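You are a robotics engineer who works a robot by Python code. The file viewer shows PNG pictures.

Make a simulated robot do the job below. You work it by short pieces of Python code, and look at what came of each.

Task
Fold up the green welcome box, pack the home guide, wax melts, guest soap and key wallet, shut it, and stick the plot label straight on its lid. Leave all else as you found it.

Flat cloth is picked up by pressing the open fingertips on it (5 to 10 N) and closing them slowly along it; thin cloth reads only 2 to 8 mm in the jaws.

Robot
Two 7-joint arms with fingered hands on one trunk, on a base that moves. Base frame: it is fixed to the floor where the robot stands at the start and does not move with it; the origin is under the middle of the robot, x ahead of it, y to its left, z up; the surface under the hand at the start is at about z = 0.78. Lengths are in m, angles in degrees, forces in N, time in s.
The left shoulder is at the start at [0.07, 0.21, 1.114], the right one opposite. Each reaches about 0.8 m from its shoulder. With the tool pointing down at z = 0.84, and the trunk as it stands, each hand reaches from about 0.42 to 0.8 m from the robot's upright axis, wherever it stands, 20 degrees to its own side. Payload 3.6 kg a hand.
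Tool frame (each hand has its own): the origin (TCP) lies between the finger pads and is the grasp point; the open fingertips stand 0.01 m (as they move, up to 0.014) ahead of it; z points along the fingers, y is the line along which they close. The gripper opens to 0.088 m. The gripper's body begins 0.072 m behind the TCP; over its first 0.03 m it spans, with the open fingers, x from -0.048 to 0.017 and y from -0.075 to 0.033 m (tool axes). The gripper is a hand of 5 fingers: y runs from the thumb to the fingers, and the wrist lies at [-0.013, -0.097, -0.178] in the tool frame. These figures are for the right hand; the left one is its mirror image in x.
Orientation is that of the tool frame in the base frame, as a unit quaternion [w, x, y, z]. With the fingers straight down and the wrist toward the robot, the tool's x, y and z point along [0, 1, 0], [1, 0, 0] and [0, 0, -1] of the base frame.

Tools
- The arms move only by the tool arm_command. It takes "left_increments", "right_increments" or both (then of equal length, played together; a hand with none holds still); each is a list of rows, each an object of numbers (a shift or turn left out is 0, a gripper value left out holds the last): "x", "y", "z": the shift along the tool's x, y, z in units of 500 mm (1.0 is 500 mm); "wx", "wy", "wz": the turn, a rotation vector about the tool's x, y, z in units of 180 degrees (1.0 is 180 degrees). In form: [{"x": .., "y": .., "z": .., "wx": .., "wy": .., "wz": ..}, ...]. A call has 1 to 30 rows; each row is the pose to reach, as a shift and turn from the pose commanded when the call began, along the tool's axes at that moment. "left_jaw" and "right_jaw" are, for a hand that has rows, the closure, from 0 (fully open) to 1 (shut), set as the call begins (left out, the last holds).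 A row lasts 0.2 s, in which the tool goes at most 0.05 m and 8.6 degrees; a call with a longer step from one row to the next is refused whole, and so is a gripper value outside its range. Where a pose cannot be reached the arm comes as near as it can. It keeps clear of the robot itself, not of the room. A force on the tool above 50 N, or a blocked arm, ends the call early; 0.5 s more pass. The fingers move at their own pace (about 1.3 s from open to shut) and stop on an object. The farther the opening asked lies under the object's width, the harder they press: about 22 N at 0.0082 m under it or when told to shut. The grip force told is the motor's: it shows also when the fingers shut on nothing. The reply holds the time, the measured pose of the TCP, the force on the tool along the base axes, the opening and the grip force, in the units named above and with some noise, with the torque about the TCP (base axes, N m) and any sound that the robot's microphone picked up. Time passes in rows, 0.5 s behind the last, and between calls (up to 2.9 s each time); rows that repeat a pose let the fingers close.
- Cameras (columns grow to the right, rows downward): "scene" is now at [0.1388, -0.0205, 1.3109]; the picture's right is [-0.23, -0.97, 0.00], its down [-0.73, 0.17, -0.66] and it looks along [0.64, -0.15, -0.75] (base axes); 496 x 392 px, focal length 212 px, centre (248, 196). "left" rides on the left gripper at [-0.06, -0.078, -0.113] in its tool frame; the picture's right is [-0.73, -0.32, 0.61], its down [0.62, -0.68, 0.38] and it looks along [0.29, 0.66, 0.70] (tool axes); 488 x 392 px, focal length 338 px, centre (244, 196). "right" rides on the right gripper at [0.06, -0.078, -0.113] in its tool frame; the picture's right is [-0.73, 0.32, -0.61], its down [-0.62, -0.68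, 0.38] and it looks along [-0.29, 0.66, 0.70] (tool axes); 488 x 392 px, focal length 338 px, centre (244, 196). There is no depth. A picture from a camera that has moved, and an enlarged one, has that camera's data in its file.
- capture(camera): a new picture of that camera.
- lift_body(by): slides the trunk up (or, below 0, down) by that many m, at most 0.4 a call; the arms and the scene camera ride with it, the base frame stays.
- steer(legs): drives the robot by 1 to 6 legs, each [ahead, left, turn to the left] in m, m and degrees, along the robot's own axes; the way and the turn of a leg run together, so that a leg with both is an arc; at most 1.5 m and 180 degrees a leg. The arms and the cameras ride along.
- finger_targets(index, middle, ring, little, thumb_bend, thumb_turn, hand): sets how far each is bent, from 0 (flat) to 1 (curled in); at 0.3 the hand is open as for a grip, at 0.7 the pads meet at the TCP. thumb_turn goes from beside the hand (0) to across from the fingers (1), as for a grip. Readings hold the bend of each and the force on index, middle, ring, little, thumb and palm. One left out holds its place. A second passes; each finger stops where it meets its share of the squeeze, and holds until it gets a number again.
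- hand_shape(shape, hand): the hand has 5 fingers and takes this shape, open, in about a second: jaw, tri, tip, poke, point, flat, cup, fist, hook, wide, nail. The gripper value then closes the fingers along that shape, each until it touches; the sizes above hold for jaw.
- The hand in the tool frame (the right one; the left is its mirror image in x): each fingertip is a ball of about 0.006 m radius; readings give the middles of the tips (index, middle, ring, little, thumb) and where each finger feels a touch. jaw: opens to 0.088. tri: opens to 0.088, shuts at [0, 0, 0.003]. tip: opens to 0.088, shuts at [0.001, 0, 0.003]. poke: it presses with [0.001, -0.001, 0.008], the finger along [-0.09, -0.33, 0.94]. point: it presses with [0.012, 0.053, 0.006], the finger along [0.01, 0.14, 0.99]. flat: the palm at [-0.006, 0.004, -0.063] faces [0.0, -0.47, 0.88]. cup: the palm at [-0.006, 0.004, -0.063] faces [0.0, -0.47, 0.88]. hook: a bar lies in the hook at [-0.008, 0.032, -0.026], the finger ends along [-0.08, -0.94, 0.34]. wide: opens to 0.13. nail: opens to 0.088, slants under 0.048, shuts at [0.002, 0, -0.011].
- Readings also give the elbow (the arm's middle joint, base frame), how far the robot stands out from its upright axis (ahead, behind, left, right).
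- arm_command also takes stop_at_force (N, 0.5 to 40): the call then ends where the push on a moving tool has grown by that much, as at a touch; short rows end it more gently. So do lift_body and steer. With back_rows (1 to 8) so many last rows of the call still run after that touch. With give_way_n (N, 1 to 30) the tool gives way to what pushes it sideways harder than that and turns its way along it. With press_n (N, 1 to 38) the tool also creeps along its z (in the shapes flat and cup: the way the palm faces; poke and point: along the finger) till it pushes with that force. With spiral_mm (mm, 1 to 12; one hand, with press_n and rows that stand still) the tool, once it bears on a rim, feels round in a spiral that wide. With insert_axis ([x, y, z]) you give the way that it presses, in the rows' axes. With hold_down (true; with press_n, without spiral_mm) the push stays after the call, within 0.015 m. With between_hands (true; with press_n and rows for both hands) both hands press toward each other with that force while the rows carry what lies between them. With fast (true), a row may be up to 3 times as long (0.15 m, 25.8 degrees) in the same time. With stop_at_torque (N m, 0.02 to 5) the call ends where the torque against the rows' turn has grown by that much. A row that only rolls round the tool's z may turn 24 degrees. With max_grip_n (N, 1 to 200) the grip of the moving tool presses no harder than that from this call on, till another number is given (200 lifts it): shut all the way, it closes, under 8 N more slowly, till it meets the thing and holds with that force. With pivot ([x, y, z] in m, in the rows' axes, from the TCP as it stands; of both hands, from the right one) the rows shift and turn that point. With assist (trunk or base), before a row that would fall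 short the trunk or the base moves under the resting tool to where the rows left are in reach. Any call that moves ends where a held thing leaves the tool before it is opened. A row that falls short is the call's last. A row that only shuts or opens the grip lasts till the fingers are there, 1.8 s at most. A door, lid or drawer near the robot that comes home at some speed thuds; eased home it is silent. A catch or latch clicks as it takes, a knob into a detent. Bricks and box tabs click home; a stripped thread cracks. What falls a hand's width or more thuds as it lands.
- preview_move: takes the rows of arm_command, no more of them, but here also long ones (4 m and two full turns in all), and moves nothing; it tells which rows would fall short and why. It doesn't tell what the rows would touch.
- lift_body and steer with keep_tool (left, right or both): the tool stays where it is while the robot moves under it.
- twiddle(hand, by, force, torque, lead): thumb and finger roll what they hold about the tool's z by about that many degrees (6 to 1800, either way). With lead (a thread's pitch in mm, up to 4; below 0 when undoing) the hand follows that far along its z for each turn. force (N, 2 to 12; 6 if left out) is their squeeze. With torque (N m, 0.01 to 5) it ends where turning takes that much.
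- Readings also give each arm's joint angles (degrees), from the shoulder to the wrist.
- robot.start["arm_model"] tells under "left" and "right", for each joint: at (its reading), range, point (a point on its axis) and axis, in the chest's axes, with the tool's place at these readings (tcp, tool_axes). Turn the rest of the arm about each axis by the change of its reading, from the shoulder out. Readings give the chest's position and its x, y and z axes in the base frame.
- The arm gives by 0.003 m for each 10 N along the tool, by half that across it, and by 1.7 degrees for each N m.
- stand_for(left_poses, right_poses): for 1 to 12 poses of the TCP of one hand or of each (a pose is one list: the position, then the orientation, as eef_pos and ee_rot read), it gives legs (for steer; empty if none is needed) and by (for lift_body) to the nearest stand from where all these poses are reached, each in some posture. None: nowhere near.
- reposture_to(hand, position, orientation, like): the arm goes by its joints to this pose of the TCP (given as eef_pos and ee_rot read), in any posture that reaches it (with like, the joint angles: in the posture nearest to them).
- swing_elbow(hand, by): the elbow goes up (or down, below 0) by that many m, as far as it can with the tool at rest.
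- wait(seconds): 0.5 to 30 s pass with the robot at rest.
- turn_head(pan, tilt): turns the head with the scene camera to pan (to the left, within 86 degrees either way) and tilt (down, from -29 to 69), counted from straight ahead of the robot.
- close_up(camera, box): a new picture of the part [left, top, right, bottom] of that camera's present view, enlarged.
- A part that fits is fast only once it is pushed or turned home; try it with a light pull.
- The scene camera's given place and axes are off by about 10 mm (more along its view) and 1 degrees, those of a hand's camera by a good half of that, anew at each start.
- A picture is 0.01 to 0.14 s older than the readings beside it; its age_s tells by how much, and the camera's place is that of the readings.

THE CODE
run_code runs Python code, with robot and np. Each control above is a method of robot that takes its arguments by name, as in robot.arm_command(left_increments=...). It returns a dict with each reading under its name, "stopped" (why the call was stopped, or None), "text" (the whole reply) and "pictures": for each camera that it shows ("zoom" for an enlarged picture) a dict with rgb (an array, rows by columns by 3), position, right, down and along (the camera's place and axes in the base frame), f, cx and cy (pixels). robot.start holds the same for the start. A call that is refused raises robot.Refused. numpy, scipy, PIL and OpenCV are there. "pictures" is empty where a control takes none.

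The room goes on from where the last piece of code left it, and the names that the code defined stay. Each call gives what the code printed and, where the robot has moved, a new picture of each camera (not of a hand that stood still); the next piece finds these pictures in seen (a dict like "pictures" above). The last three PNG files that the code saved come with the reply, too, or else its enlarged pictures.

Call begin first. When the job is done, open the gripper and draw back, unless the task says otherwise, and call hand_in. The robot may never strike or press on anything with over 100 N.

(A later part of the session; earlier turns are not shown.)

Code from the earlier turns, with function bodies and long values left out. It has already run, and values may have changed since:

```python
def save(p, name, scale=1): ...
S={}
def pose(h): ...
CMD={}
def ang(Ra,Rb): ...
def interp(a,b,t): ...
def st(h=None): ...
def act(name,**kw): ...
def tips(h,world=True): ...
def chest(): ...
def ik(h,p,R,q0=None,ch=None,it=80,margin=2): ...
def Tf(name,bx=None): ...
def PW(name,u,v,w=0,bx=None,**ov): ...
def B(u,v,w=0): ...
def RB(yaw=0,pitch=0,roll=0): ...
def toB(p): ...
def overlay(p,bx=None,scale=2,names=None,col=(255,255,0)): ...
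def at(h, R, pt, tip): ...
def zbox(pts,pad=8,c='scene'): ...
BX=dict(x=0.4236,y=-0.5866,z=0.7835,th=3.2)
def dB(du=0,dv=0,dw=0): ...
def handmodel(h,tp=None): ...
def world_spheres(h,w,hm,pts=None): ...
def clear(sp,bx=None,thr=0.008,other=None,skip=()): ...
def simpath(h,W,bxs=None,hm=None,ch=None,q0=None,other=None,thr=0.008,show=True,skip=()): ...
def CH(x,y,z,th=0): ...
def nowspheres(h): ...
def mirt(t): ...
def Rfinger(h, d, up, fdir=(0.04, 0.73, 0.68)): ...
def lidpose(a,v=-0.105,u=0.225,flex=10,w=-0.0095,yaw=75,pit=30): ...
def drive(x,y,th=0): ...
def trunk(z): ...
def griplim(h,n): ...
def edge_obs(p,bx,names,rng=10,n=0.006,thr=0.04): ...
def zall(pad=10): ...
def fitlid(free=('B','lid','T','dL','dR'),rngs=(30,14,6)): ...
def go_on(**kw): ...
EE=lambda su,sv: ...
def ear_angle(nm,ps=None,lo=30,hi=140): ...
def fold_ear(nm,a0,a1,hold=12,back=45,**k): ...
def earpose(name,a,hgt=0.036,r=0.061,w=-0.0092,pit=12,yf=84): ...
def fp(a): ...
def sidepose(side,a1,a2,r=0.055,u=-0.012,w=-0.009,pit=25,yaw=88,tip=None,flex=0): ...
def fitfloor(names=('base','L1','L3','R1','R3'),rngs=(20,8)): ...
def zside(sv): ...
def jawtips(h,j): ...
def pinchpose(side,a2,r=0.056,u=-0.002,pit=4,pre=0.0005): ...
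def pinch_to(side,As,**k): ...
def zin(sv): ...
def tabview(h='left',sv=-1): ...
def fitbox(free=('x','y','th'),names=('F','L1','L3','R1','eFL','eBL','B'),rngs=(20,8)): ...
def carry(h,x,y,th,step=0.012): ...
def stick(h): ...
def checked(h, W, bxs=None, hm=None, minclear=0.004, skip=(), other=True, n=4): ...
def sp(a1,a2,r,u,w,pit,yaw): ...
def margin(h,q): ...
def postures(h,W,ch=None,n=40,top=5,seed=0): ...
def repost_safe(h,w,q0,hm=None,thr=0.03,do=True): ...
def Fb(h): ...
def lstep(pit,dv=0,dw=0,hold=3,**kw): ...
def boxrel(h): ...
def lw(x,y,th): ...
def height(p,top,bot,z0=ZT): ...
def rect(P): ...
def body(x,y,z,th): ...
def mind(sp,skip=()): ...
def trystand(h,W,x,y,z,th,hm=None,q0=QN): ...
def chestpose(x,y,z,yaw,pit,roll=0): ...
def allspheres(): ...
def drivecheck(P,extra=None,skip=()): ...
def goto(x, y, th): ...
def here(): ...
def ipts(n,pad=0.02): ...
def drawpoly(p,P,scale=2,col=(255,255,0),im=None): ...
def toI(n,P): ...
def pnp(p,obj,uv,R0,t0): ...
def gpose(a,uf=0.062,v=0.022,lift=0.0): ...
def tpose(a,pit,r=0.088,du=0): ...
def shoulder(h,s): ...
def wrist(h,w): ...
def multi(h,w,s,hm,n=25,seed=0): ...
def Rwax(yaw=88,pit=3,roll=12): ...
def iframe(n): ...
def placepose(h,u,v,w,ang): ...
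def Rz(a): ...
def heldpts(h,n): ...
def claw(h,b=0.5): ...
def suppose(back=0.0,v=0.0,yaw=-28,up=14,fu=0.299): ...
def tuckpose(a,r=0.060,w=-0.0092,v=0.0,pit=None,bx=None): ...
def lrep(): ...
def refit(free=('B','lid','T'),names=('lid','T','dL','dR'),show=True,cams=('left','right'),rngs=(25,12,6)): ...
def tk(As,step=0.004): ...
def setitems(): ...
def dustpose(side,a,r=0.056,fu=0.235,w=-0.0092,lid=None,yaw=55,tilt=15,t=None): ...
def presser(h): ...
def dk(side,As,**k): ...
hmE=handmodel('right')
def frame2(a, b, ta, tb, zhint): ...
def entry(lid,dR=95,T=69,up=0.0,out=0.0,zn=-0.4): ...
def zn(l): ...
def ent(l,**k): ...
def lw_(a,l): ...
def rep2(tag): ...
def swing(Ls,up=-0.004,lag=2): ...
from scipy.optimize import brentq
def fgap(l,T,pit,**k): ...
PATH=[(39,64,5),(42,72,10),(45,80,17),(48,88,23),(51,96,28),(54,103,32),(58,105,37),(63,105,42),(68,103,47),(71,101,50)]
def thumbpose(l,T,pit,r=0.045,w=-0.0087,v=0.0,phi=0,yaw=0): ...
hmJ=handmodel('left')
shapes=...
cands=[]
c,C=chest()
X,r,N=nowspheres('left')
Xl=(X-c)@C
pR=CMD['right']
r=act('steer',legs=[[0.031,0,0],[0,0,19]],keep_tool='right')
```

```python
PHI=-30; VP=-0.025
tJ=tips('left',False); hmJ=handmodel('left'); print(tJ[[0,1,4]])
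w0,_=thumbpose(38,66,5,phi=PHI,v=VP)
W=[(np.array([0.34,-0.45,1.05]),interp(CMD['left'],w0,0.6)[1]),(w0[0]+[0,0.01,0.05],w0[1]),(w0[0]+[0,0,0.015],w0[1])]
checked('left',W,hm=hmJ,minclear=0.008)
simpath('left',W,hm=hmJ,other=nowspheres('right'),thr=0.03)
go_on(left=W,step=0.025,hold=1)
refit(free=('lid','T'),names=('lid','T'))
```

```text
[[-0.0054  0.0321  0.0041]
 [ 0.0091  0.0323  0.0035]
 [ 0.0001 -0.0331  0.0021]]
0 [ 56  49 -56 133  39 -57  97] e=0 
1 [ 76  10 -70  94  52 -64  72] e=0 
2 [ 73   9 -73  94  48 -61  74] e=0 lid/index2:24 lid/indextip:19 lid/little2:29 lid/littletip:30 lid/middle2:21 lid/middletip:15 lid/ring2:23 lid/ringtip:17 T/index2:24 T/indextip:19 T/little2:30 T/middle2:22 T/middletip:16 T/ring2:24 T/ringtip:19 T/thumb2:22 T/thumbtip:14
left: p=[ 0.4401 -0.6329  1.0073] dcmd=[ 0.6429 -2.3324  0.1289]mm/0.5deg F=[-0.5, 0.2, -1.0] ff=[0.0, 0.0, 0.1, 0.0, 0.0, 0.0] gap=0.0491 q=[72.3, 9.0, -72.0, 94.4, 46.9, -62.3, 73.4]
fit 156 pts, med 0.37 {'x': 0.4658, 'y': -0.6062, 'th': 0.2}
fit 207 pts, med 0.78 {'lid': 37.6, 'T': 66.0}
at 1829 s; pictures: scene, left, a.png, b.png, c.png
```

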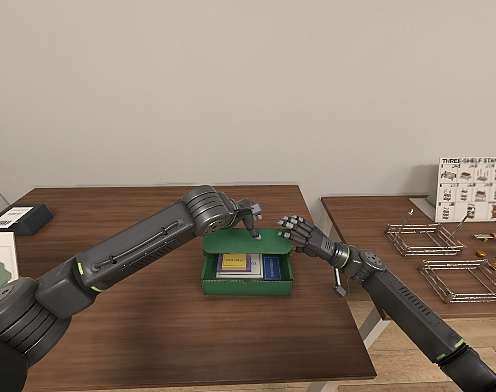

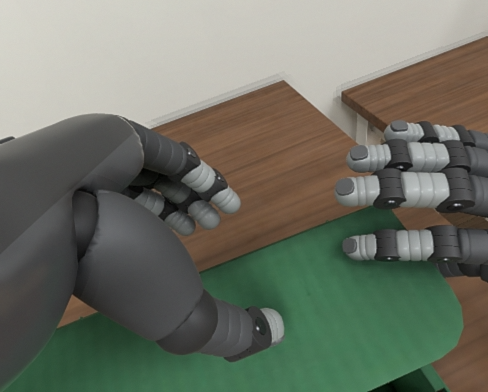

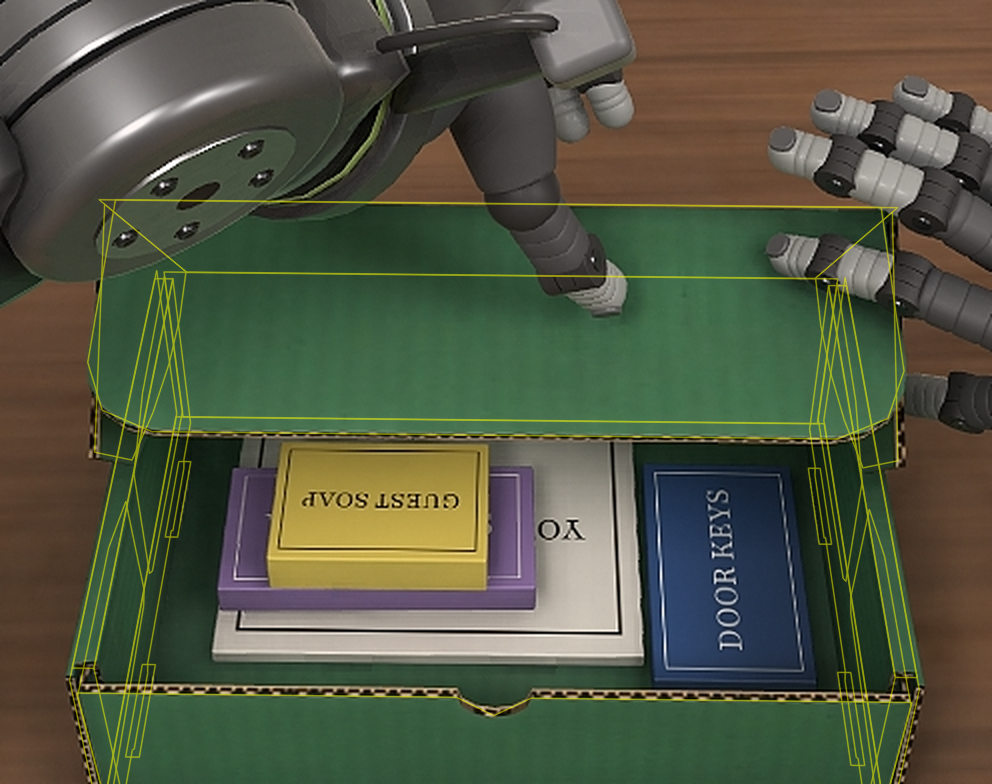

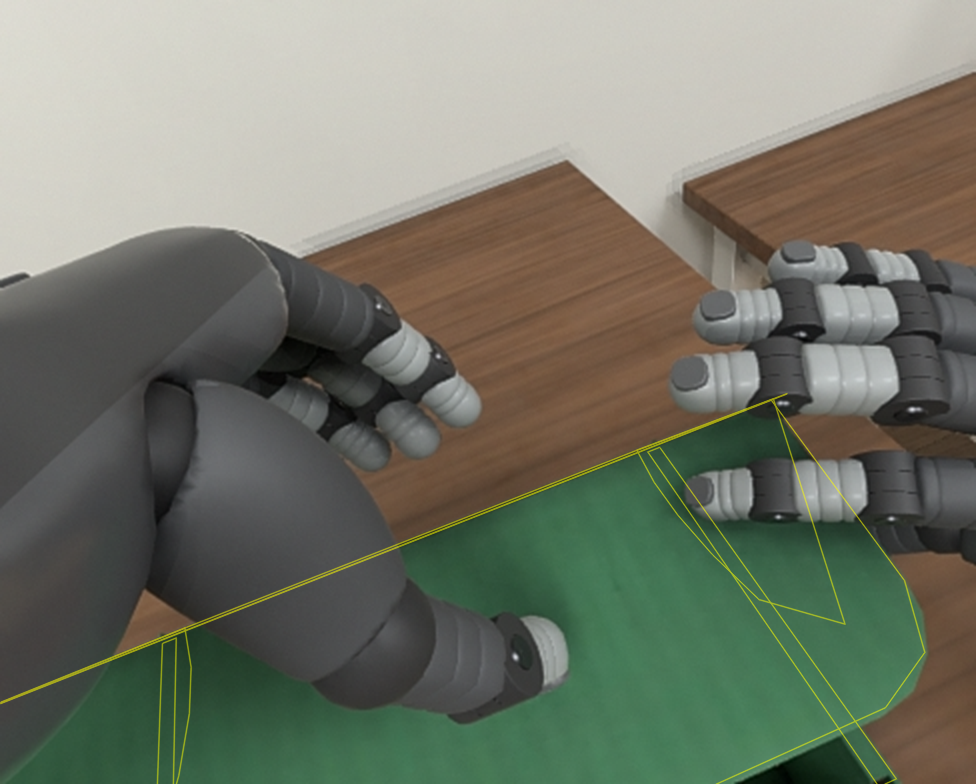

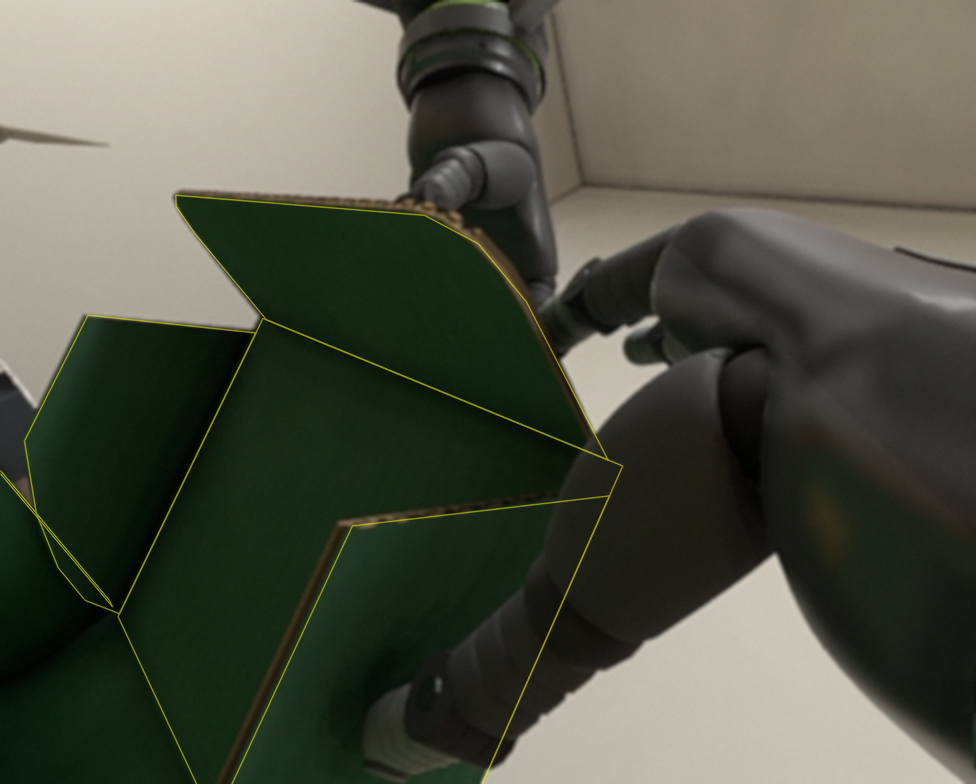

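```python
def tp(l,T,pit,r=0.047,**k): return thumbpose(l,T,pit,r=r,phi=PHI,v=VP,**k)[0]
for w in [tp(37.6,66,8,w=-0.012),tp(37.6,66,8),tp(39,70,9),tp(40.5,73,11)]:
    go_on(left=w,step=0.004,astep=2,hold=1,quiet=True); rep2('')
BX.update(lid=40.5,T=73)
refit(free=('lid','T'),names=('lid','T'))
```

```text
R [-0.5  0.4  1.6] [1.4, 0.0, 0.1, 0.1, 0.0, 0.0] L [-0.1 -0.1 -0.2] [0.1, 0.1, 0.1, 0.0, 0.0, 0.1]
 R [-0.5  0.4  0.7] [0.8, 0.1, 0.0, 0.1, 0.1, 0.1] L [-0.3 -0.6  0.7] [0.0, 0.1, 0.0, 0.1, 0.7, 0.0]
 R [ 0.8 -0.3 -0.1] [0.1, 0.1, 0.0, 0.1, 0.0, 0.0] L [0.3 0.4 2.5] [0.1, 0.0, 0.0, 0.0, 1.5, 0.0]
 R [-0.1  0.1  0.1] [0.0, 0.0, 0.0, 0.0, 0.0, 0.0] L [ 0.2 -0.8  1.6] [0.0, 0.0, 0.0, 0.1, 1.7, 0.0]
fit 159 pts, med 0.41 {'x': 0.4658, 'y': -0.6063, 'th': 0.2}
fit 128 pts, med 0.27 {'lid': 39.7, 'T': 75.5}
at 1832 s; pictures: scene, left, a.png, b.png, c.png
```

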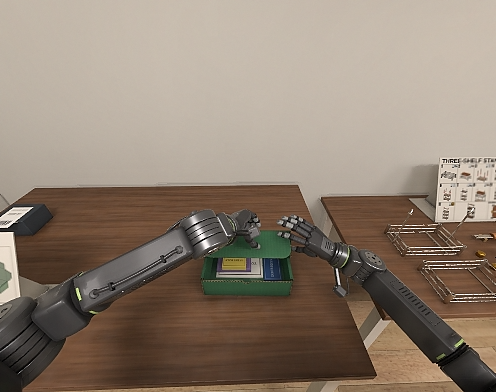

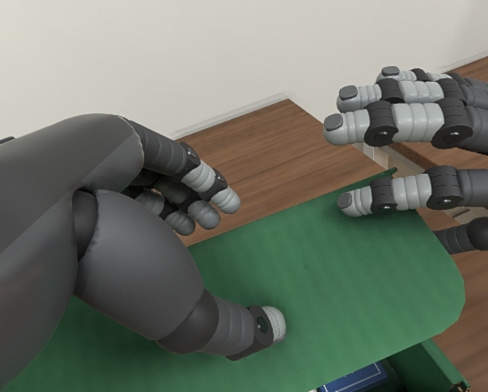

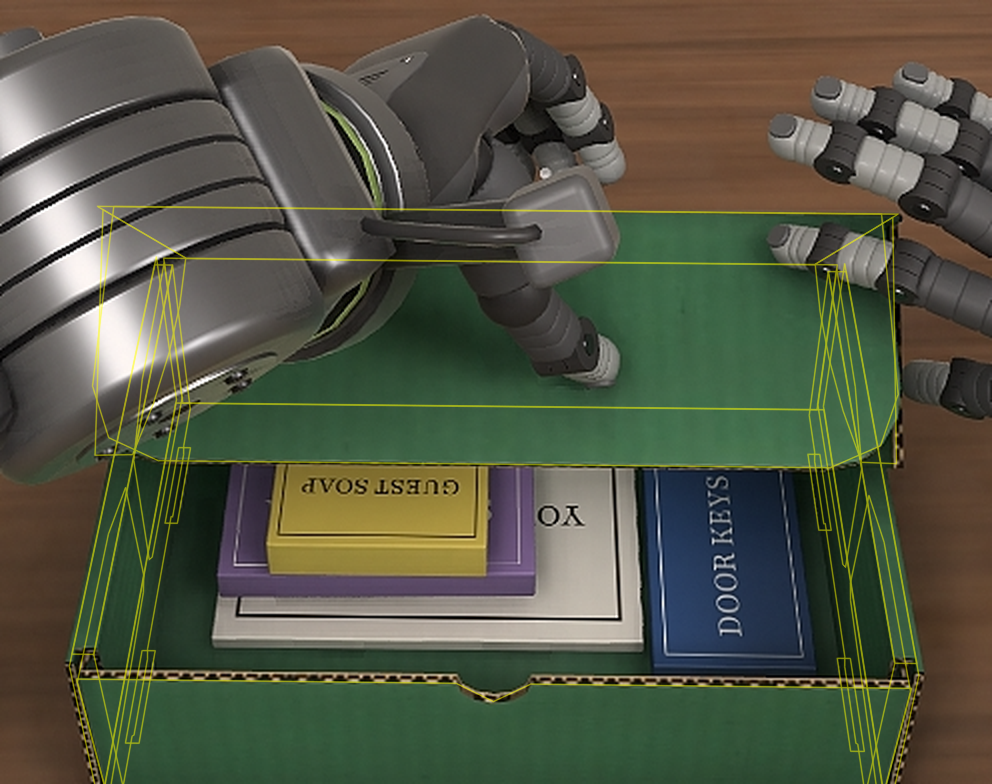

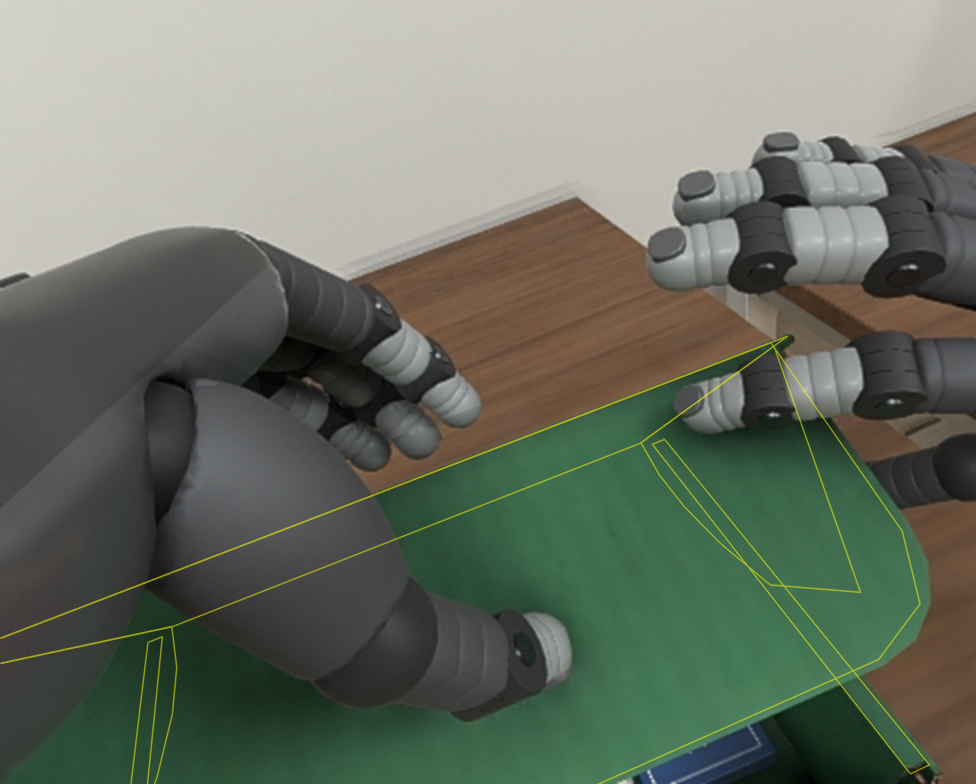

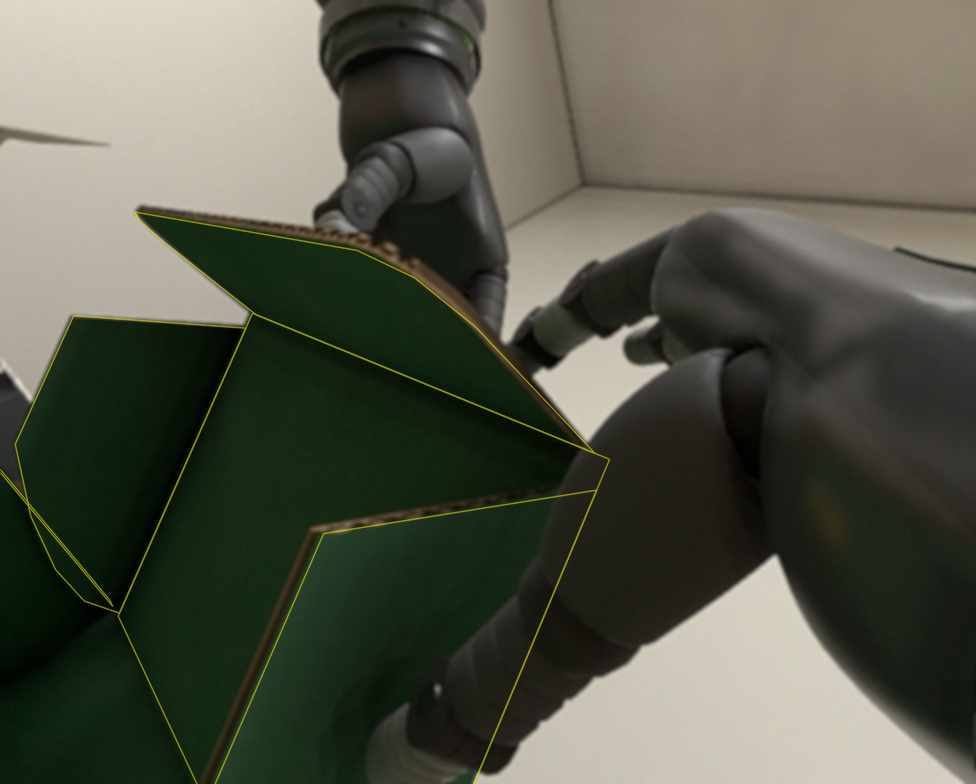

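```python
p0,R0=CMD['right']
W=[(p0+dB(0,-0.012,0.004),R0),(p0+dB(0.02,-0.06,0.05),R0),(p0+dB(0.05,-0.11,0.08),R0)]
simpath('right',W,other=nowspheres('left'),thr=0.01)
go_on(right=W,step=0.015,hold=1)
griplim('right',200)
tC2,hmC2=claw('right',0.5)
RBS=RB(32,-10,38)
t=tC2[:4]@RBS.T; print(t-t[0])
def bs(du=0,dv=0,dw=0): return at('right',RBS,B(0.0813+0.0026+0.0062+du,-0.06+dv,0.058+dw),tC2[0])
hov=bs(0.03,-0.04,0.10)
W=[interp(CMD['right'],hov,t) for t in(0.25,0.5,0.75,1)]+[bs(0.02,-0.01,0.04),bs(0.015),bs()]
simpath('right',W,hm=hmC2,other=nowspheres('left'),thr=0.02)
```

```text
0 [  -7   44    3  101  153  -48 -120] e=0 T/index2:9 T/indextip:5
1 [  -7   51    9   99  157  -51 -115] e=0 
2 [  -2   56   11   89  160  -59 -112] e=0 
right: p=[ 0.4881 -0.8198  1.0358] dcmd=[-1.7285 -0.4958  0.4   ]mm/0.3deg F=[0.5, 0.1, 0.7] ff=[0.1, 0.1, 0.0, 0.1, 0.0, 0.0] gap=0.0808 q=[2.5, 44.0, 20.8, 90.4, 141.4, -64.5, -98.6]
[0.5, 0.5, 0.5, 0.49, 0.0, 0.03] [[ 0.0044  0.028   0.0027]
 [-0.0086  0.0282  0.0026]
 [-0.024   0.0281  0.0001]
 [-0.0355  0.0303 -0.0099]
 [ 0.0903 -0.0386 -0.0763]]
[[ 0.      0.      0.    ]
 [ 0.0057 -0.0086 -0.008 ]
 [ 0.0132 -0.02   -0.0155]
 [ 0.0245 -0.0305 -0.0151]]
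0 [  4  56   8  93 136 -50 -76] e=0 
1 [ 22  66 -17  89 128 -45 -48] e=0 
2 [ 46  60 -38  78 113 -57 -21] e=0 
3 [ 63  47 -49  55 104 -75  -7] e=0 
4 [ 57  44 -50  56 103 -68  -8] e=0 
5 [ 54  41 -50  53 103 -65 -12] e=0 B/index2:19 B/indextip:14 B/middletip:20
6 [ 51  44 -50  60 103 -63  -8] e=0 B/index2:4 B/indextip:-1 B/middle2:11 B/middletip:5 B/ring2:18 B/ringtip:13 lid/index2:13 lid/indextip:15
at 1841 s; pictures: scene, right
```

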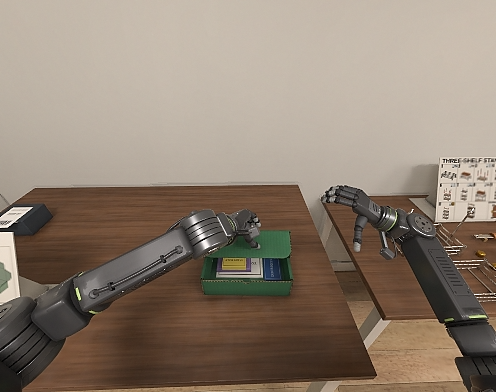

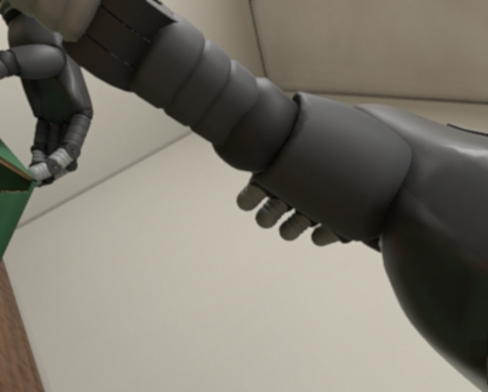

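```python
def bs(du=0,dv=0,dw=0): return at('right',RBS,B(0.0813+0.0026+0.0062+du,-0.055+dv,0.053+dw),tC2[0])
hov=bs(0.025,-0.04,0.08)
W=[interp(CMD['right'],hov,t) for t in(0.25,0.5,0.75,1)]+[bs(0.018,-0.01,0.03),bs(0.012)]
checked('right',W,hm=hmC2,minclear=0.008)
spR=world_spheres('right',bs(),hmC2)
for l,T,p in PATH[2::2]+[(90,90,40)]:
    w,bx=thumbpose(l,T,p,phi=PHI,v=VP); X,r,N=world_spheres('left',w,hmJ)
    print(l,clear(spR,bx,0.03,(X,r,N),skip=('B',)))
go_on(right=W,step=0.02,hold=1)
for du in(0.006,0.003,0.001):
    go_on(right=bs(du),step=0.003,hold=1,quiet=True); rep2(du)
refit(free=('lid','T'),names=('lid','T'))
```

```text
45 ['R1/palm:30', 'lid/index1:16', 'lid/indextip:20', 'lid/middle2:28', 'lid/middletip:29', 'lid/thumb0:21', 'lid/thumbtip:28', 'dR/thumb0:22']
51 ['R1/palm:30', 'lid/index1:16', 'lid/indextip:20', 'lid/middle2:28', 'lid/middletip:29', 'lid/thumb0:24', 'dR/thumb0:25']
58 ['R1/palm:30', 'lid/index1:16', 'lid/indextip:20', 'lid/middle2:29', 'lid/middletip:29', 'lid/thumb0:27', 'dR/thumb0:28']
68 ['R1/palm:30', 'lid/index1:16', 'lid/indextip:20', 'lid/middle2:29', 'lid/middletip:29']
90 ['R1/palm:30', 'lid/index1:17', 'lid/indextip:20', 'lid/middle2:29', 'lid/middletip:30']
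right: p=[ 0.5517 -0.6832  0.8393] dcmd=[ 2.1832 -1.0298 -0.4178]mm/0.5deg F=[0.6, 0.6, 0.3] ff=[0.0, 0.0, 0.0, 0.0, 0.1, 0.0] gap=0.1193 q=[51.8, 40.5, -48.0, 54.3, 101.4, -64.4, -11.0]
0.006 R [-0.6 -0.2  1.7] [0.0, 0.1, 0.0, 0.0, 0.0, 0.0] L [-0.  -1.2  0.9] [0.0, 0.0, 0.1, 0.0, 1.1, 0.0]
0.003 R [0.  0.1 0. ] [0.0, 0.0, 0.1, 0.0, 0.1, 0.0] L [0.4 0.2 0.9] [0.1, 0.0, 0.1, 0.0, 1.0, 0.1]
0.001 R [ 0.3  0.1 -1. ] [0.0, 0.0, 0.0, 0.0, 0.0, 0.1] L [-1.3  0.7  1.5] [0.1, 0.1, 0.0, 0.1, 1.3, 0.0]
fit 158 pts, med 0.51 {'x': 0.4658, 'y': -0.6063, 'th': 0.2}
fit 91 pts, med 0.3 {'lid': 39.8, 'T': 75.0}
at 1847 s; pictures: scene, right, a.png, b.png, c.png
```

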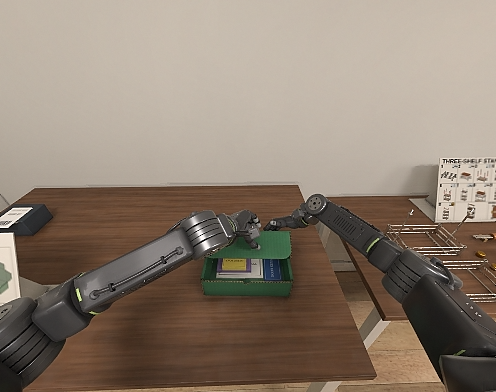

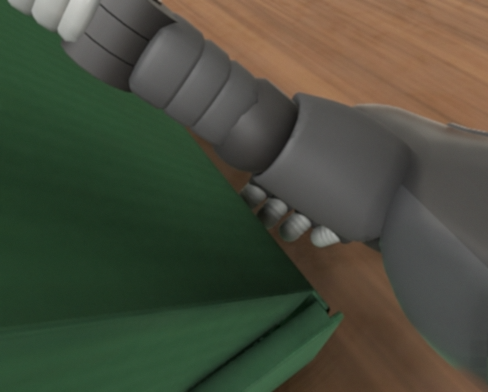

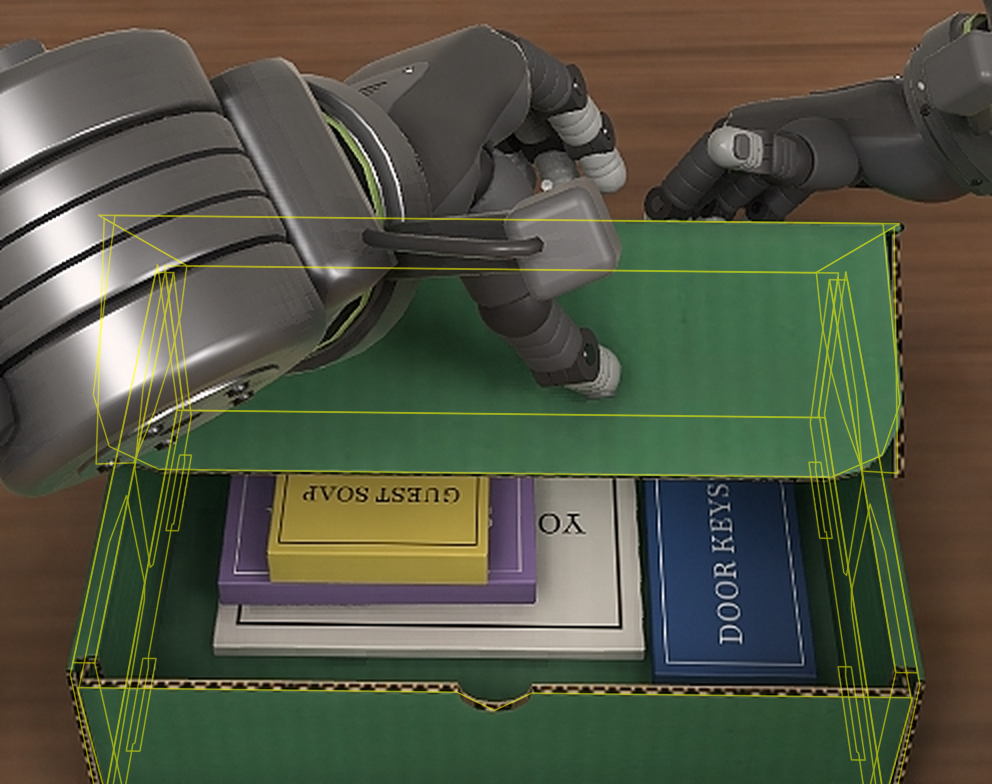

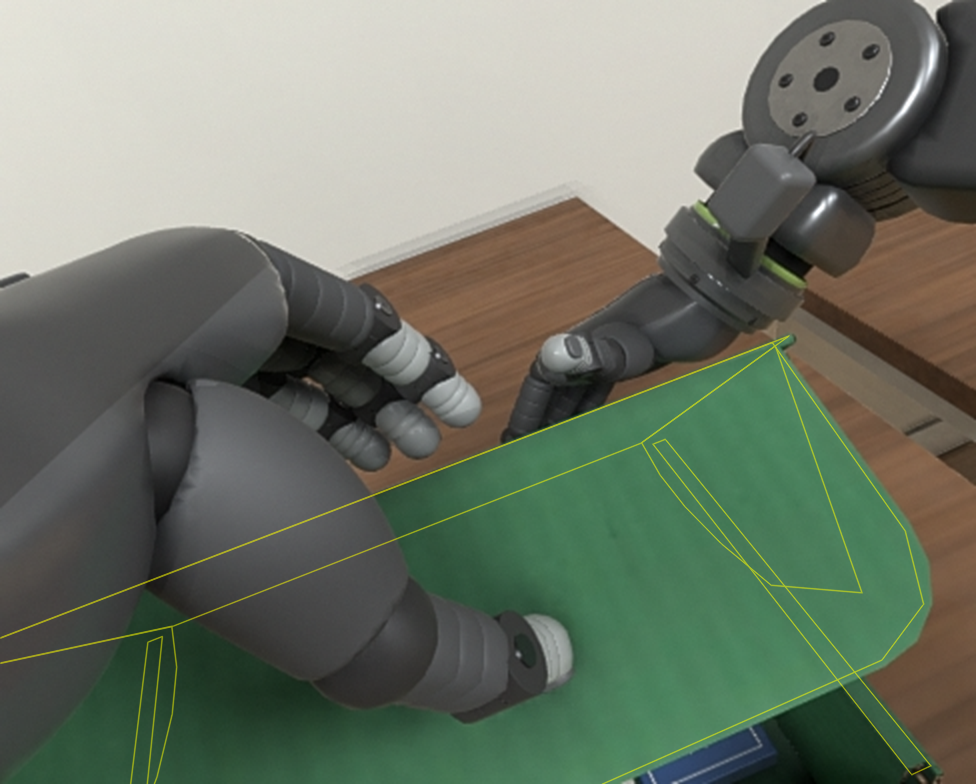

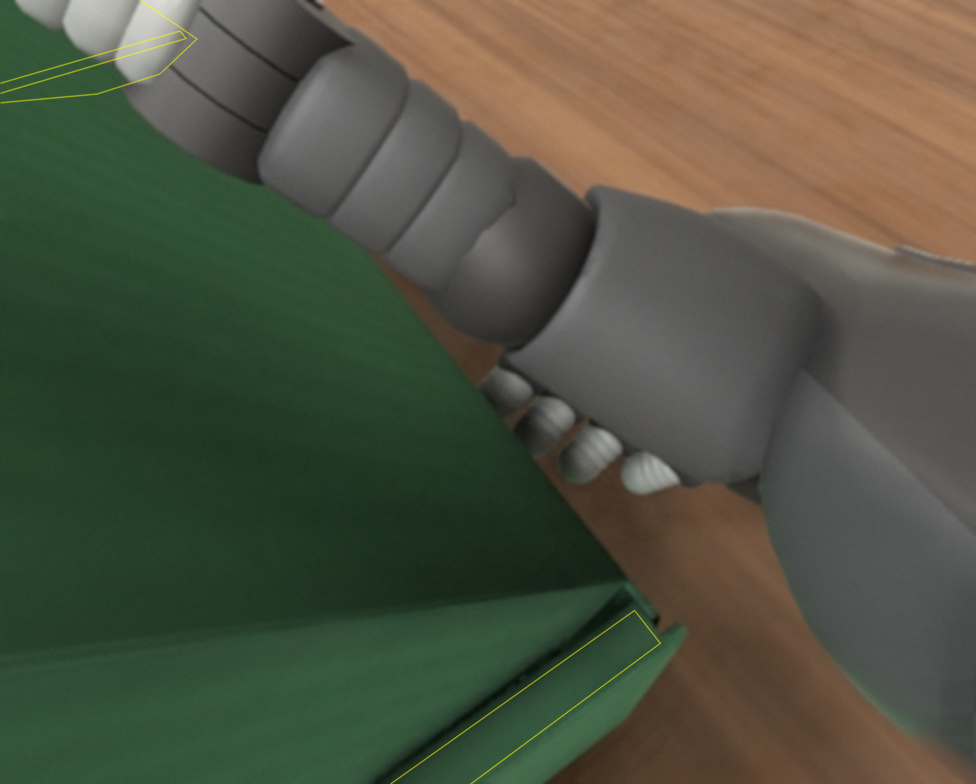

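```python
def fg(l,T,pit,r=0.047):
    w,bx=thumbpose(l,T,pit,r=r,phi=PHI,v=VP); Rl,tl=Tf('lid',bx)
    L=((tJ[:3]@w[1].T+w[0])-tl)@Rl
    return -L[:,2].max()-0.0087
def pitfor(l,T,gap,r=0.047):
    ps=np.arange(-20,70,0.5); g=np.array([fg(l,T,p,r) for p in ps]); i=np.argmax(g>=min(gap,g.max())); return ps[i]
go_on(right=bs(-0.001),step=0.003,hold=1,quiet=True); rep2('bs')
for l,T in[(42,81),(45,89),(48,97),(51,103),(54,107)]:
    p=pitfor(l,T,0.004)
    go_on(left=tp(l,T,p),step=0.004,astep=2,hold=1,quiet=True); rep2((l,T,p))
    if max(S['left_finger forces'])>12: break
BX.update(lid=l,T=T)
refit(free=('lid','T'),names=('lid','T'))
print(tips('left',False)[[0,1,4]])
```

```text
bs R [-0.3 -0.9  0.7] [0.0, 0.1, 0.0, 0.0, 0.1, 0.1] L [-1.  -0.6  0.8] [0.0, 0.1, 0.0, 0.1, 1.2, 0.0]
(42, 81, np.float64(18.0)) R [0.3 0.3 0.8] [0.0, 0.1, 0.0, 0.0, 0.0, 0.0] L [-1.   0.6  2.2] [0.0, 0.0, 0.0, 0.0, 2.4, 0.0]
(45, 89, np.float64(24.5)) R [ 0.6  0.9 -0.2] [0.0, 0.0, 0.0, 0.0, 0.1, 0.0] L [-0.7  0.4  2.2] [0.0, 0.1, 0.0, 0.0, 2.6, 0.0]
(48, 97, np.float64(29.0)) R [-0.8  0.8  0.3] [0.1, 0.0, 0.0, 0.0, 0.1, 0.1] L [-1.   0.7  2.6] [0.1, 0.0, 0.1, 0.0, 3.3, 0.0]
(51, 103, np.float64(32.5)) R [ 0.2  0.2 -0.3] [0.0, 0.0, 0.1, 0.0, 0.0, 0.0] L [-2.3  0.3  3.8] [0.1, 0.1, 0.0, 0.0, 3.5, 0.1]
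(54, 107, np.float64(34.5)) R [ 1.7 -0.8  0. ] [0.4, 0.1, 0.0, 0.0, 0.0, 0.0] L [-2.3 -0.3  2.5] [0.0, 0.0, 0.0, 0.1, 3.3, 0.0]
fit 101 pts, med 0.6 {'x': 0.4671, 'y': -0.6067, 'th': 0.5}
fit 77 pts, med 0.75 {'lid': 54.5, 'T': 97.7}
[[-0.005   0.0311  0.0039]
 [ 0.0091  0.0323  0.0035]
 [-0.0023 -0.034   0.002 ]]
at 1853 s; pictures: scene, left, a.png, b.png, c.png
```

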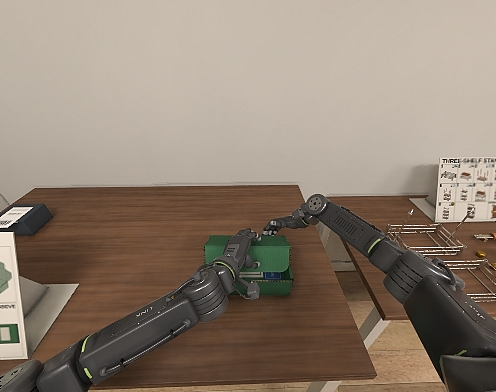

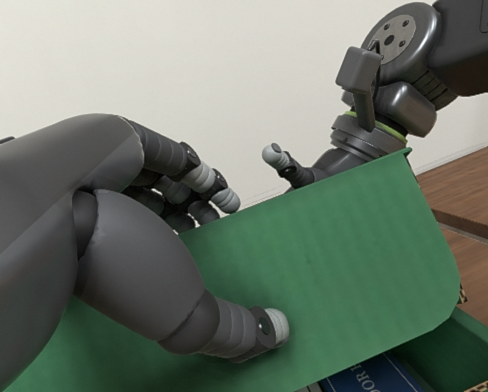

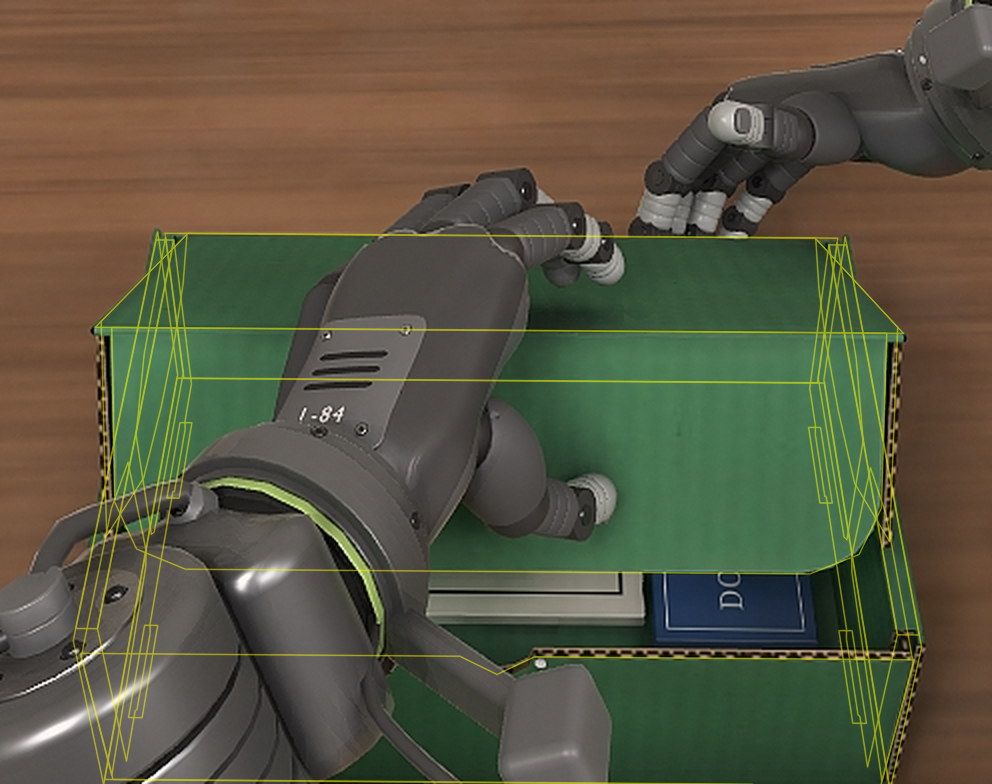

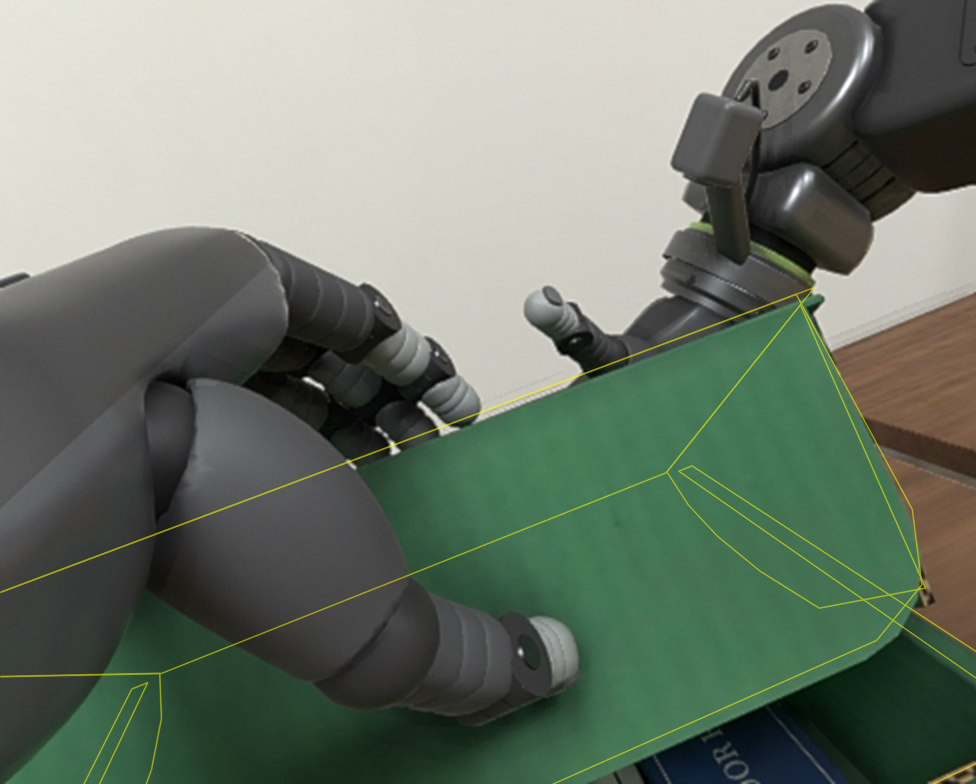

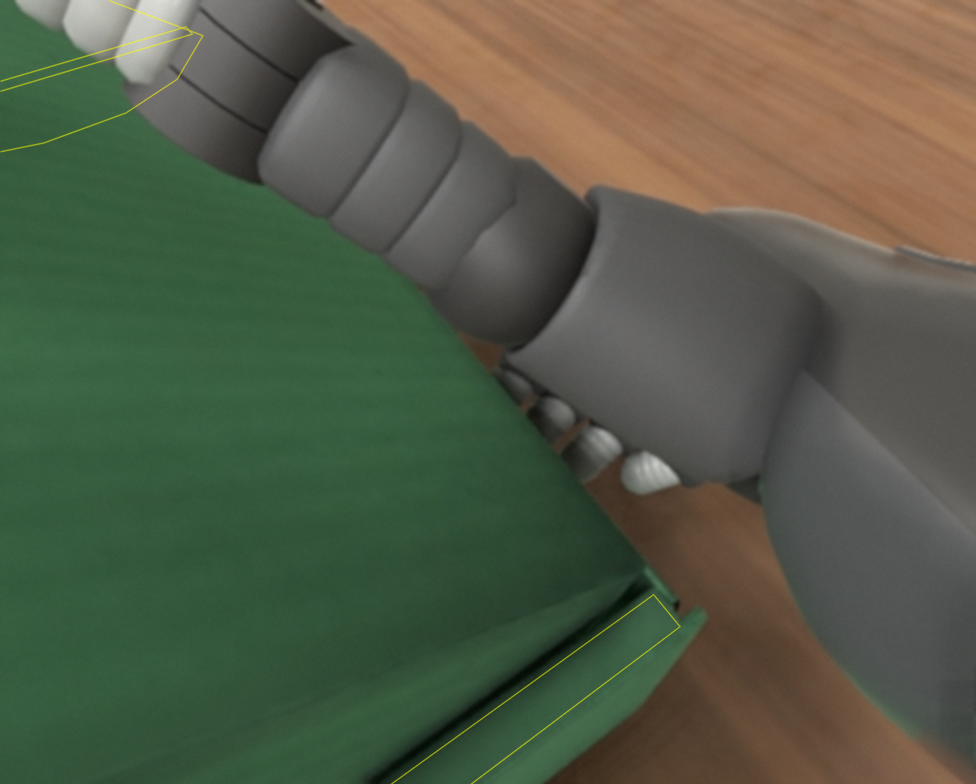

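```python
from scipy.optimize import fsolve
def state_from_thumb(r=None):
    t=tips('left')[4]; out=[]
    for l in np.arange(BX['lid']-2,BX['lid']+2.1,1):
        f=lambda T:((t-Tf('T',dict(BX,lid=l,T=T))[1])@Tf('T',dict(BX,lid=l,T=T))[0])[2]+0.0087
        T=brentq(f,70,130); R_,t_=Tf('T',dict(BX,lid=l,T=T)); L=(t-t_)@R_
        out.append((round(l,1),round(T,1),round(L[0]-0.319,4),np.round(toB(PW('T',0.391,0,-0.0026,bx=dict(BX,lid=l,T=T)))[[0,2]],4)))
    for o in out: print(o)
state_from_thumb()
print('front wall top inner',toB(PW('F',-0.1593,0.05,0)))
st()
p=zbox([B(u,v,w_) for u in(-.1,.0) for v in(-.14,-.0) for w_ in(0.03,.17)]); save(overlay(p,names=['lid','T','F','dR']),'a.png',1); save(p['rgb'],'b.png',1)
```

```text
(np.float64(52.5), 101.5, np.float64(0.0545), array([-0.0772,  0.1144]))
(np.float64(53.5), 101.1, np.float64(0.0517), array([-0.0783,  0.1118]))
(np.float64(54.5), 100.7, np.float64(0.0488), array([-0.0793,  0.1093]))
(np.float64(55.5), 100.3, np.float64(0.046), array([-0.0802,  0.1066]))
(np.float64(56.5), 99.9, np.float64(0.0432), array([-0.0811,  0.104 ]))
front wall top inner [-0.0867  0.05    0.0778]
left: p=[ 0.4205 -0.6322  0.9358] dcmd=[-2.628  -1.7569 -0.9757]mm/0.5deg F=[-2.3, -0.3, 2.5] ff=[0.0, 0.0, 0.0, 0.1, 3.3, 0.0] gap=0.0503 q=[49.5, 15.5, -75.8, 105.1, -5.9, -44.6, 84.6]
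right: p=[ 0.5371 -0.6827  0.8398] dcmd=[ 0.6423 -0.3967  0.0822]mm/0.5deg F=[1.7, -0.8, 0.0] ff=[0.4, 0.1, 0.0, 0.0, 0.0, 0.0] gap=0.1193 q=[49.3, 43.3, -47.7, 60.9, 101.0, -62.8, -7.5]
at 1853 s; pictures: a.png, b.png
```

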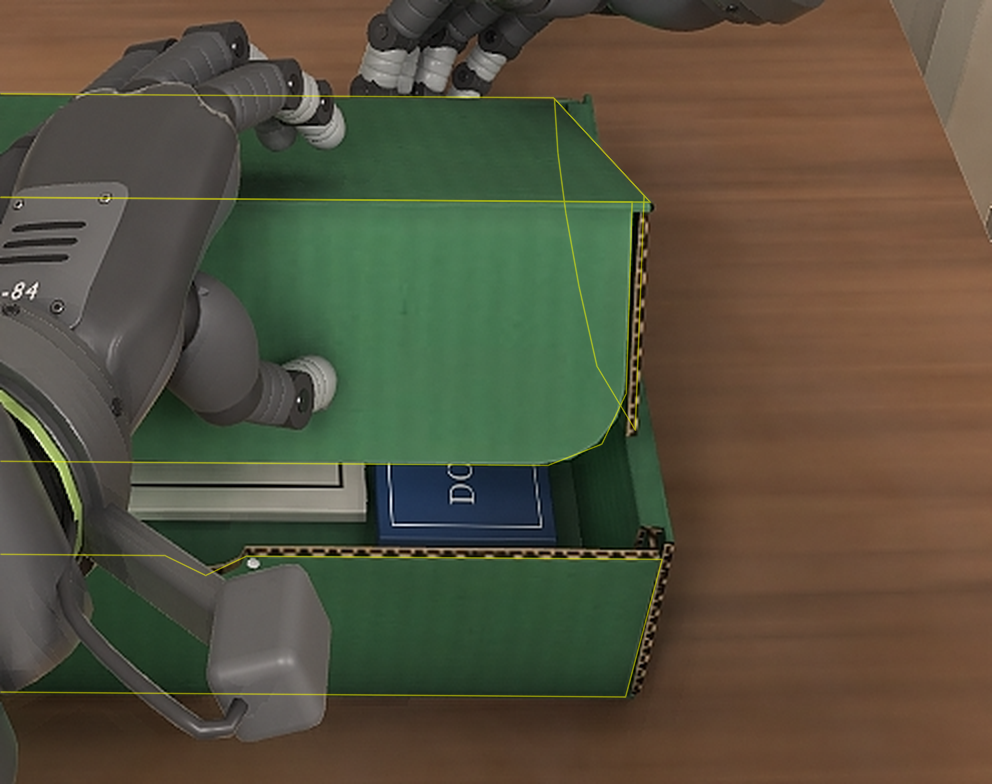

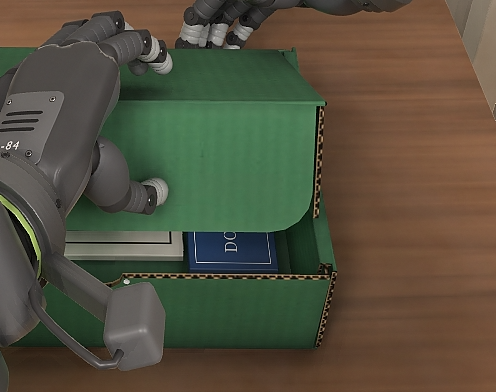

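```python
tJ=tips('left',False); hmJ=handmodel('left')
for l,T in[(55,108),(57,110),(60,110),(63,109)]:
    p=pitfor(l,T-3,0.004)
    w=tp(l,T,p); print(clear(world_spheres('left',w,hmJ),dict(BX,lid=l,T=T),0.015,skip=('lid','T')))
    go_on(left=w,step=0.004,astep=2,hold=1,quiet=True); rep2((l,T,p))
    if max(S['left_finger forces'])>10: break
BX.update(lid=l,T=T-4)
refit(free=('lid','T'),names=('lid','T'),show=False)
state_from_thumb(); st()
p=zbox([B(u,v,w_) for u in(-.1,.0) for v in(-.14,-.0) for w_ in(0.03,.17)]); save(overlay(p,names=['lid','T','F','dR']),'a.png',1); save(p['rgb'],'b.png',2)
```

```text
[]
(55, 108, np.float64(35.0)) R [ 1.6 -0.3 -0.3] [2.1, 0.0, 0.0, 0.0, 0.0, 0.0] L [-2.6  0.4  3.2] [0.0, 0.1, 0.0, 0.0, 3.6, 0.0]
[]
(57, 110, np.float64(37.0)) R [ 4.8 -1.9  0.4] [4.1, 0.0, 0.0, 0.1, 0.0, 0.1] L [-2.1  1.   1.9] [0.0, 0.0, 0.0, 0.0, 3.2, 0.1]
[]
(60, 110, np.float64(40.0)) R [ 4.9  0.3 -0.3] [4.2, 0.0, 0.0, 0.0, 0.0, 0.0] L [-3.   0.3  2.3] [0.0, 0.0, 0.0, 0.1, 3.3, 0.0]
[]
(63, 109, np.float64(43.0)) R [ 4.6 -0.9  0. ] [3.6, 0.0, 0.0, 0.0, 0.0, 0.0] L [-2.3 -1.2  1.8] [0.0, 0.0, 0.1, 0.0, 2.6, 0.1]
fit 127 pts, med 1.17 {'x': 0.4689, 'y': -0.6059, 'th': 0.0}
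fit 86 pts, med 0.8 {'lid': 59.9, 'T': 95.7}
(np.float64(57.9), 107.1, np.float64(0.0625), array([-0.0734,  0.0968]))
(np.float64(58.9), 106.8, np.float64(0.0598), array([-0.0739,  0.0941]))
(np.float64(59.9), 106.6, np.float64(0.057), array([-0.0745,  0.0915]))
(np.float64(60.9), 106.4, np.float64(0.0542), array([-0.0749,  0.0888]))
(np.float64(61.9), 106.3, np.float64(0.0514), array([-0.0752,  0.0861]))
left: p=[ 0.4159 -0.6304  0.9144] dcmd=[-1.7733 -1.3258 -0.7221]mm/0.5deg F=[-2.3, -1.2, 1.8] ff=[0.0, 0.0, 0.1, 0.0, 2.6, 0.1] gap=0.0493 q=[40.8, 15.7, -74.1, 102.9, -25.1, -36.9, 89.6]
right: p=[ 0.5382 -0.6829  0.8399] dcmd=[ 1.7423 -0.5967  0.1822]mm/0.6deg F=[4.6, -0.9, 0.0] ff=[3.6, 0.0, 0.0, 0.0, 0.0, 0.0] gap=0.119 q=[49.4, 43.3, -47.7, 60.8, 100.9, -62.8, -7.4]
at 1858 s; pictures: scene, left, a.png, b.png
```

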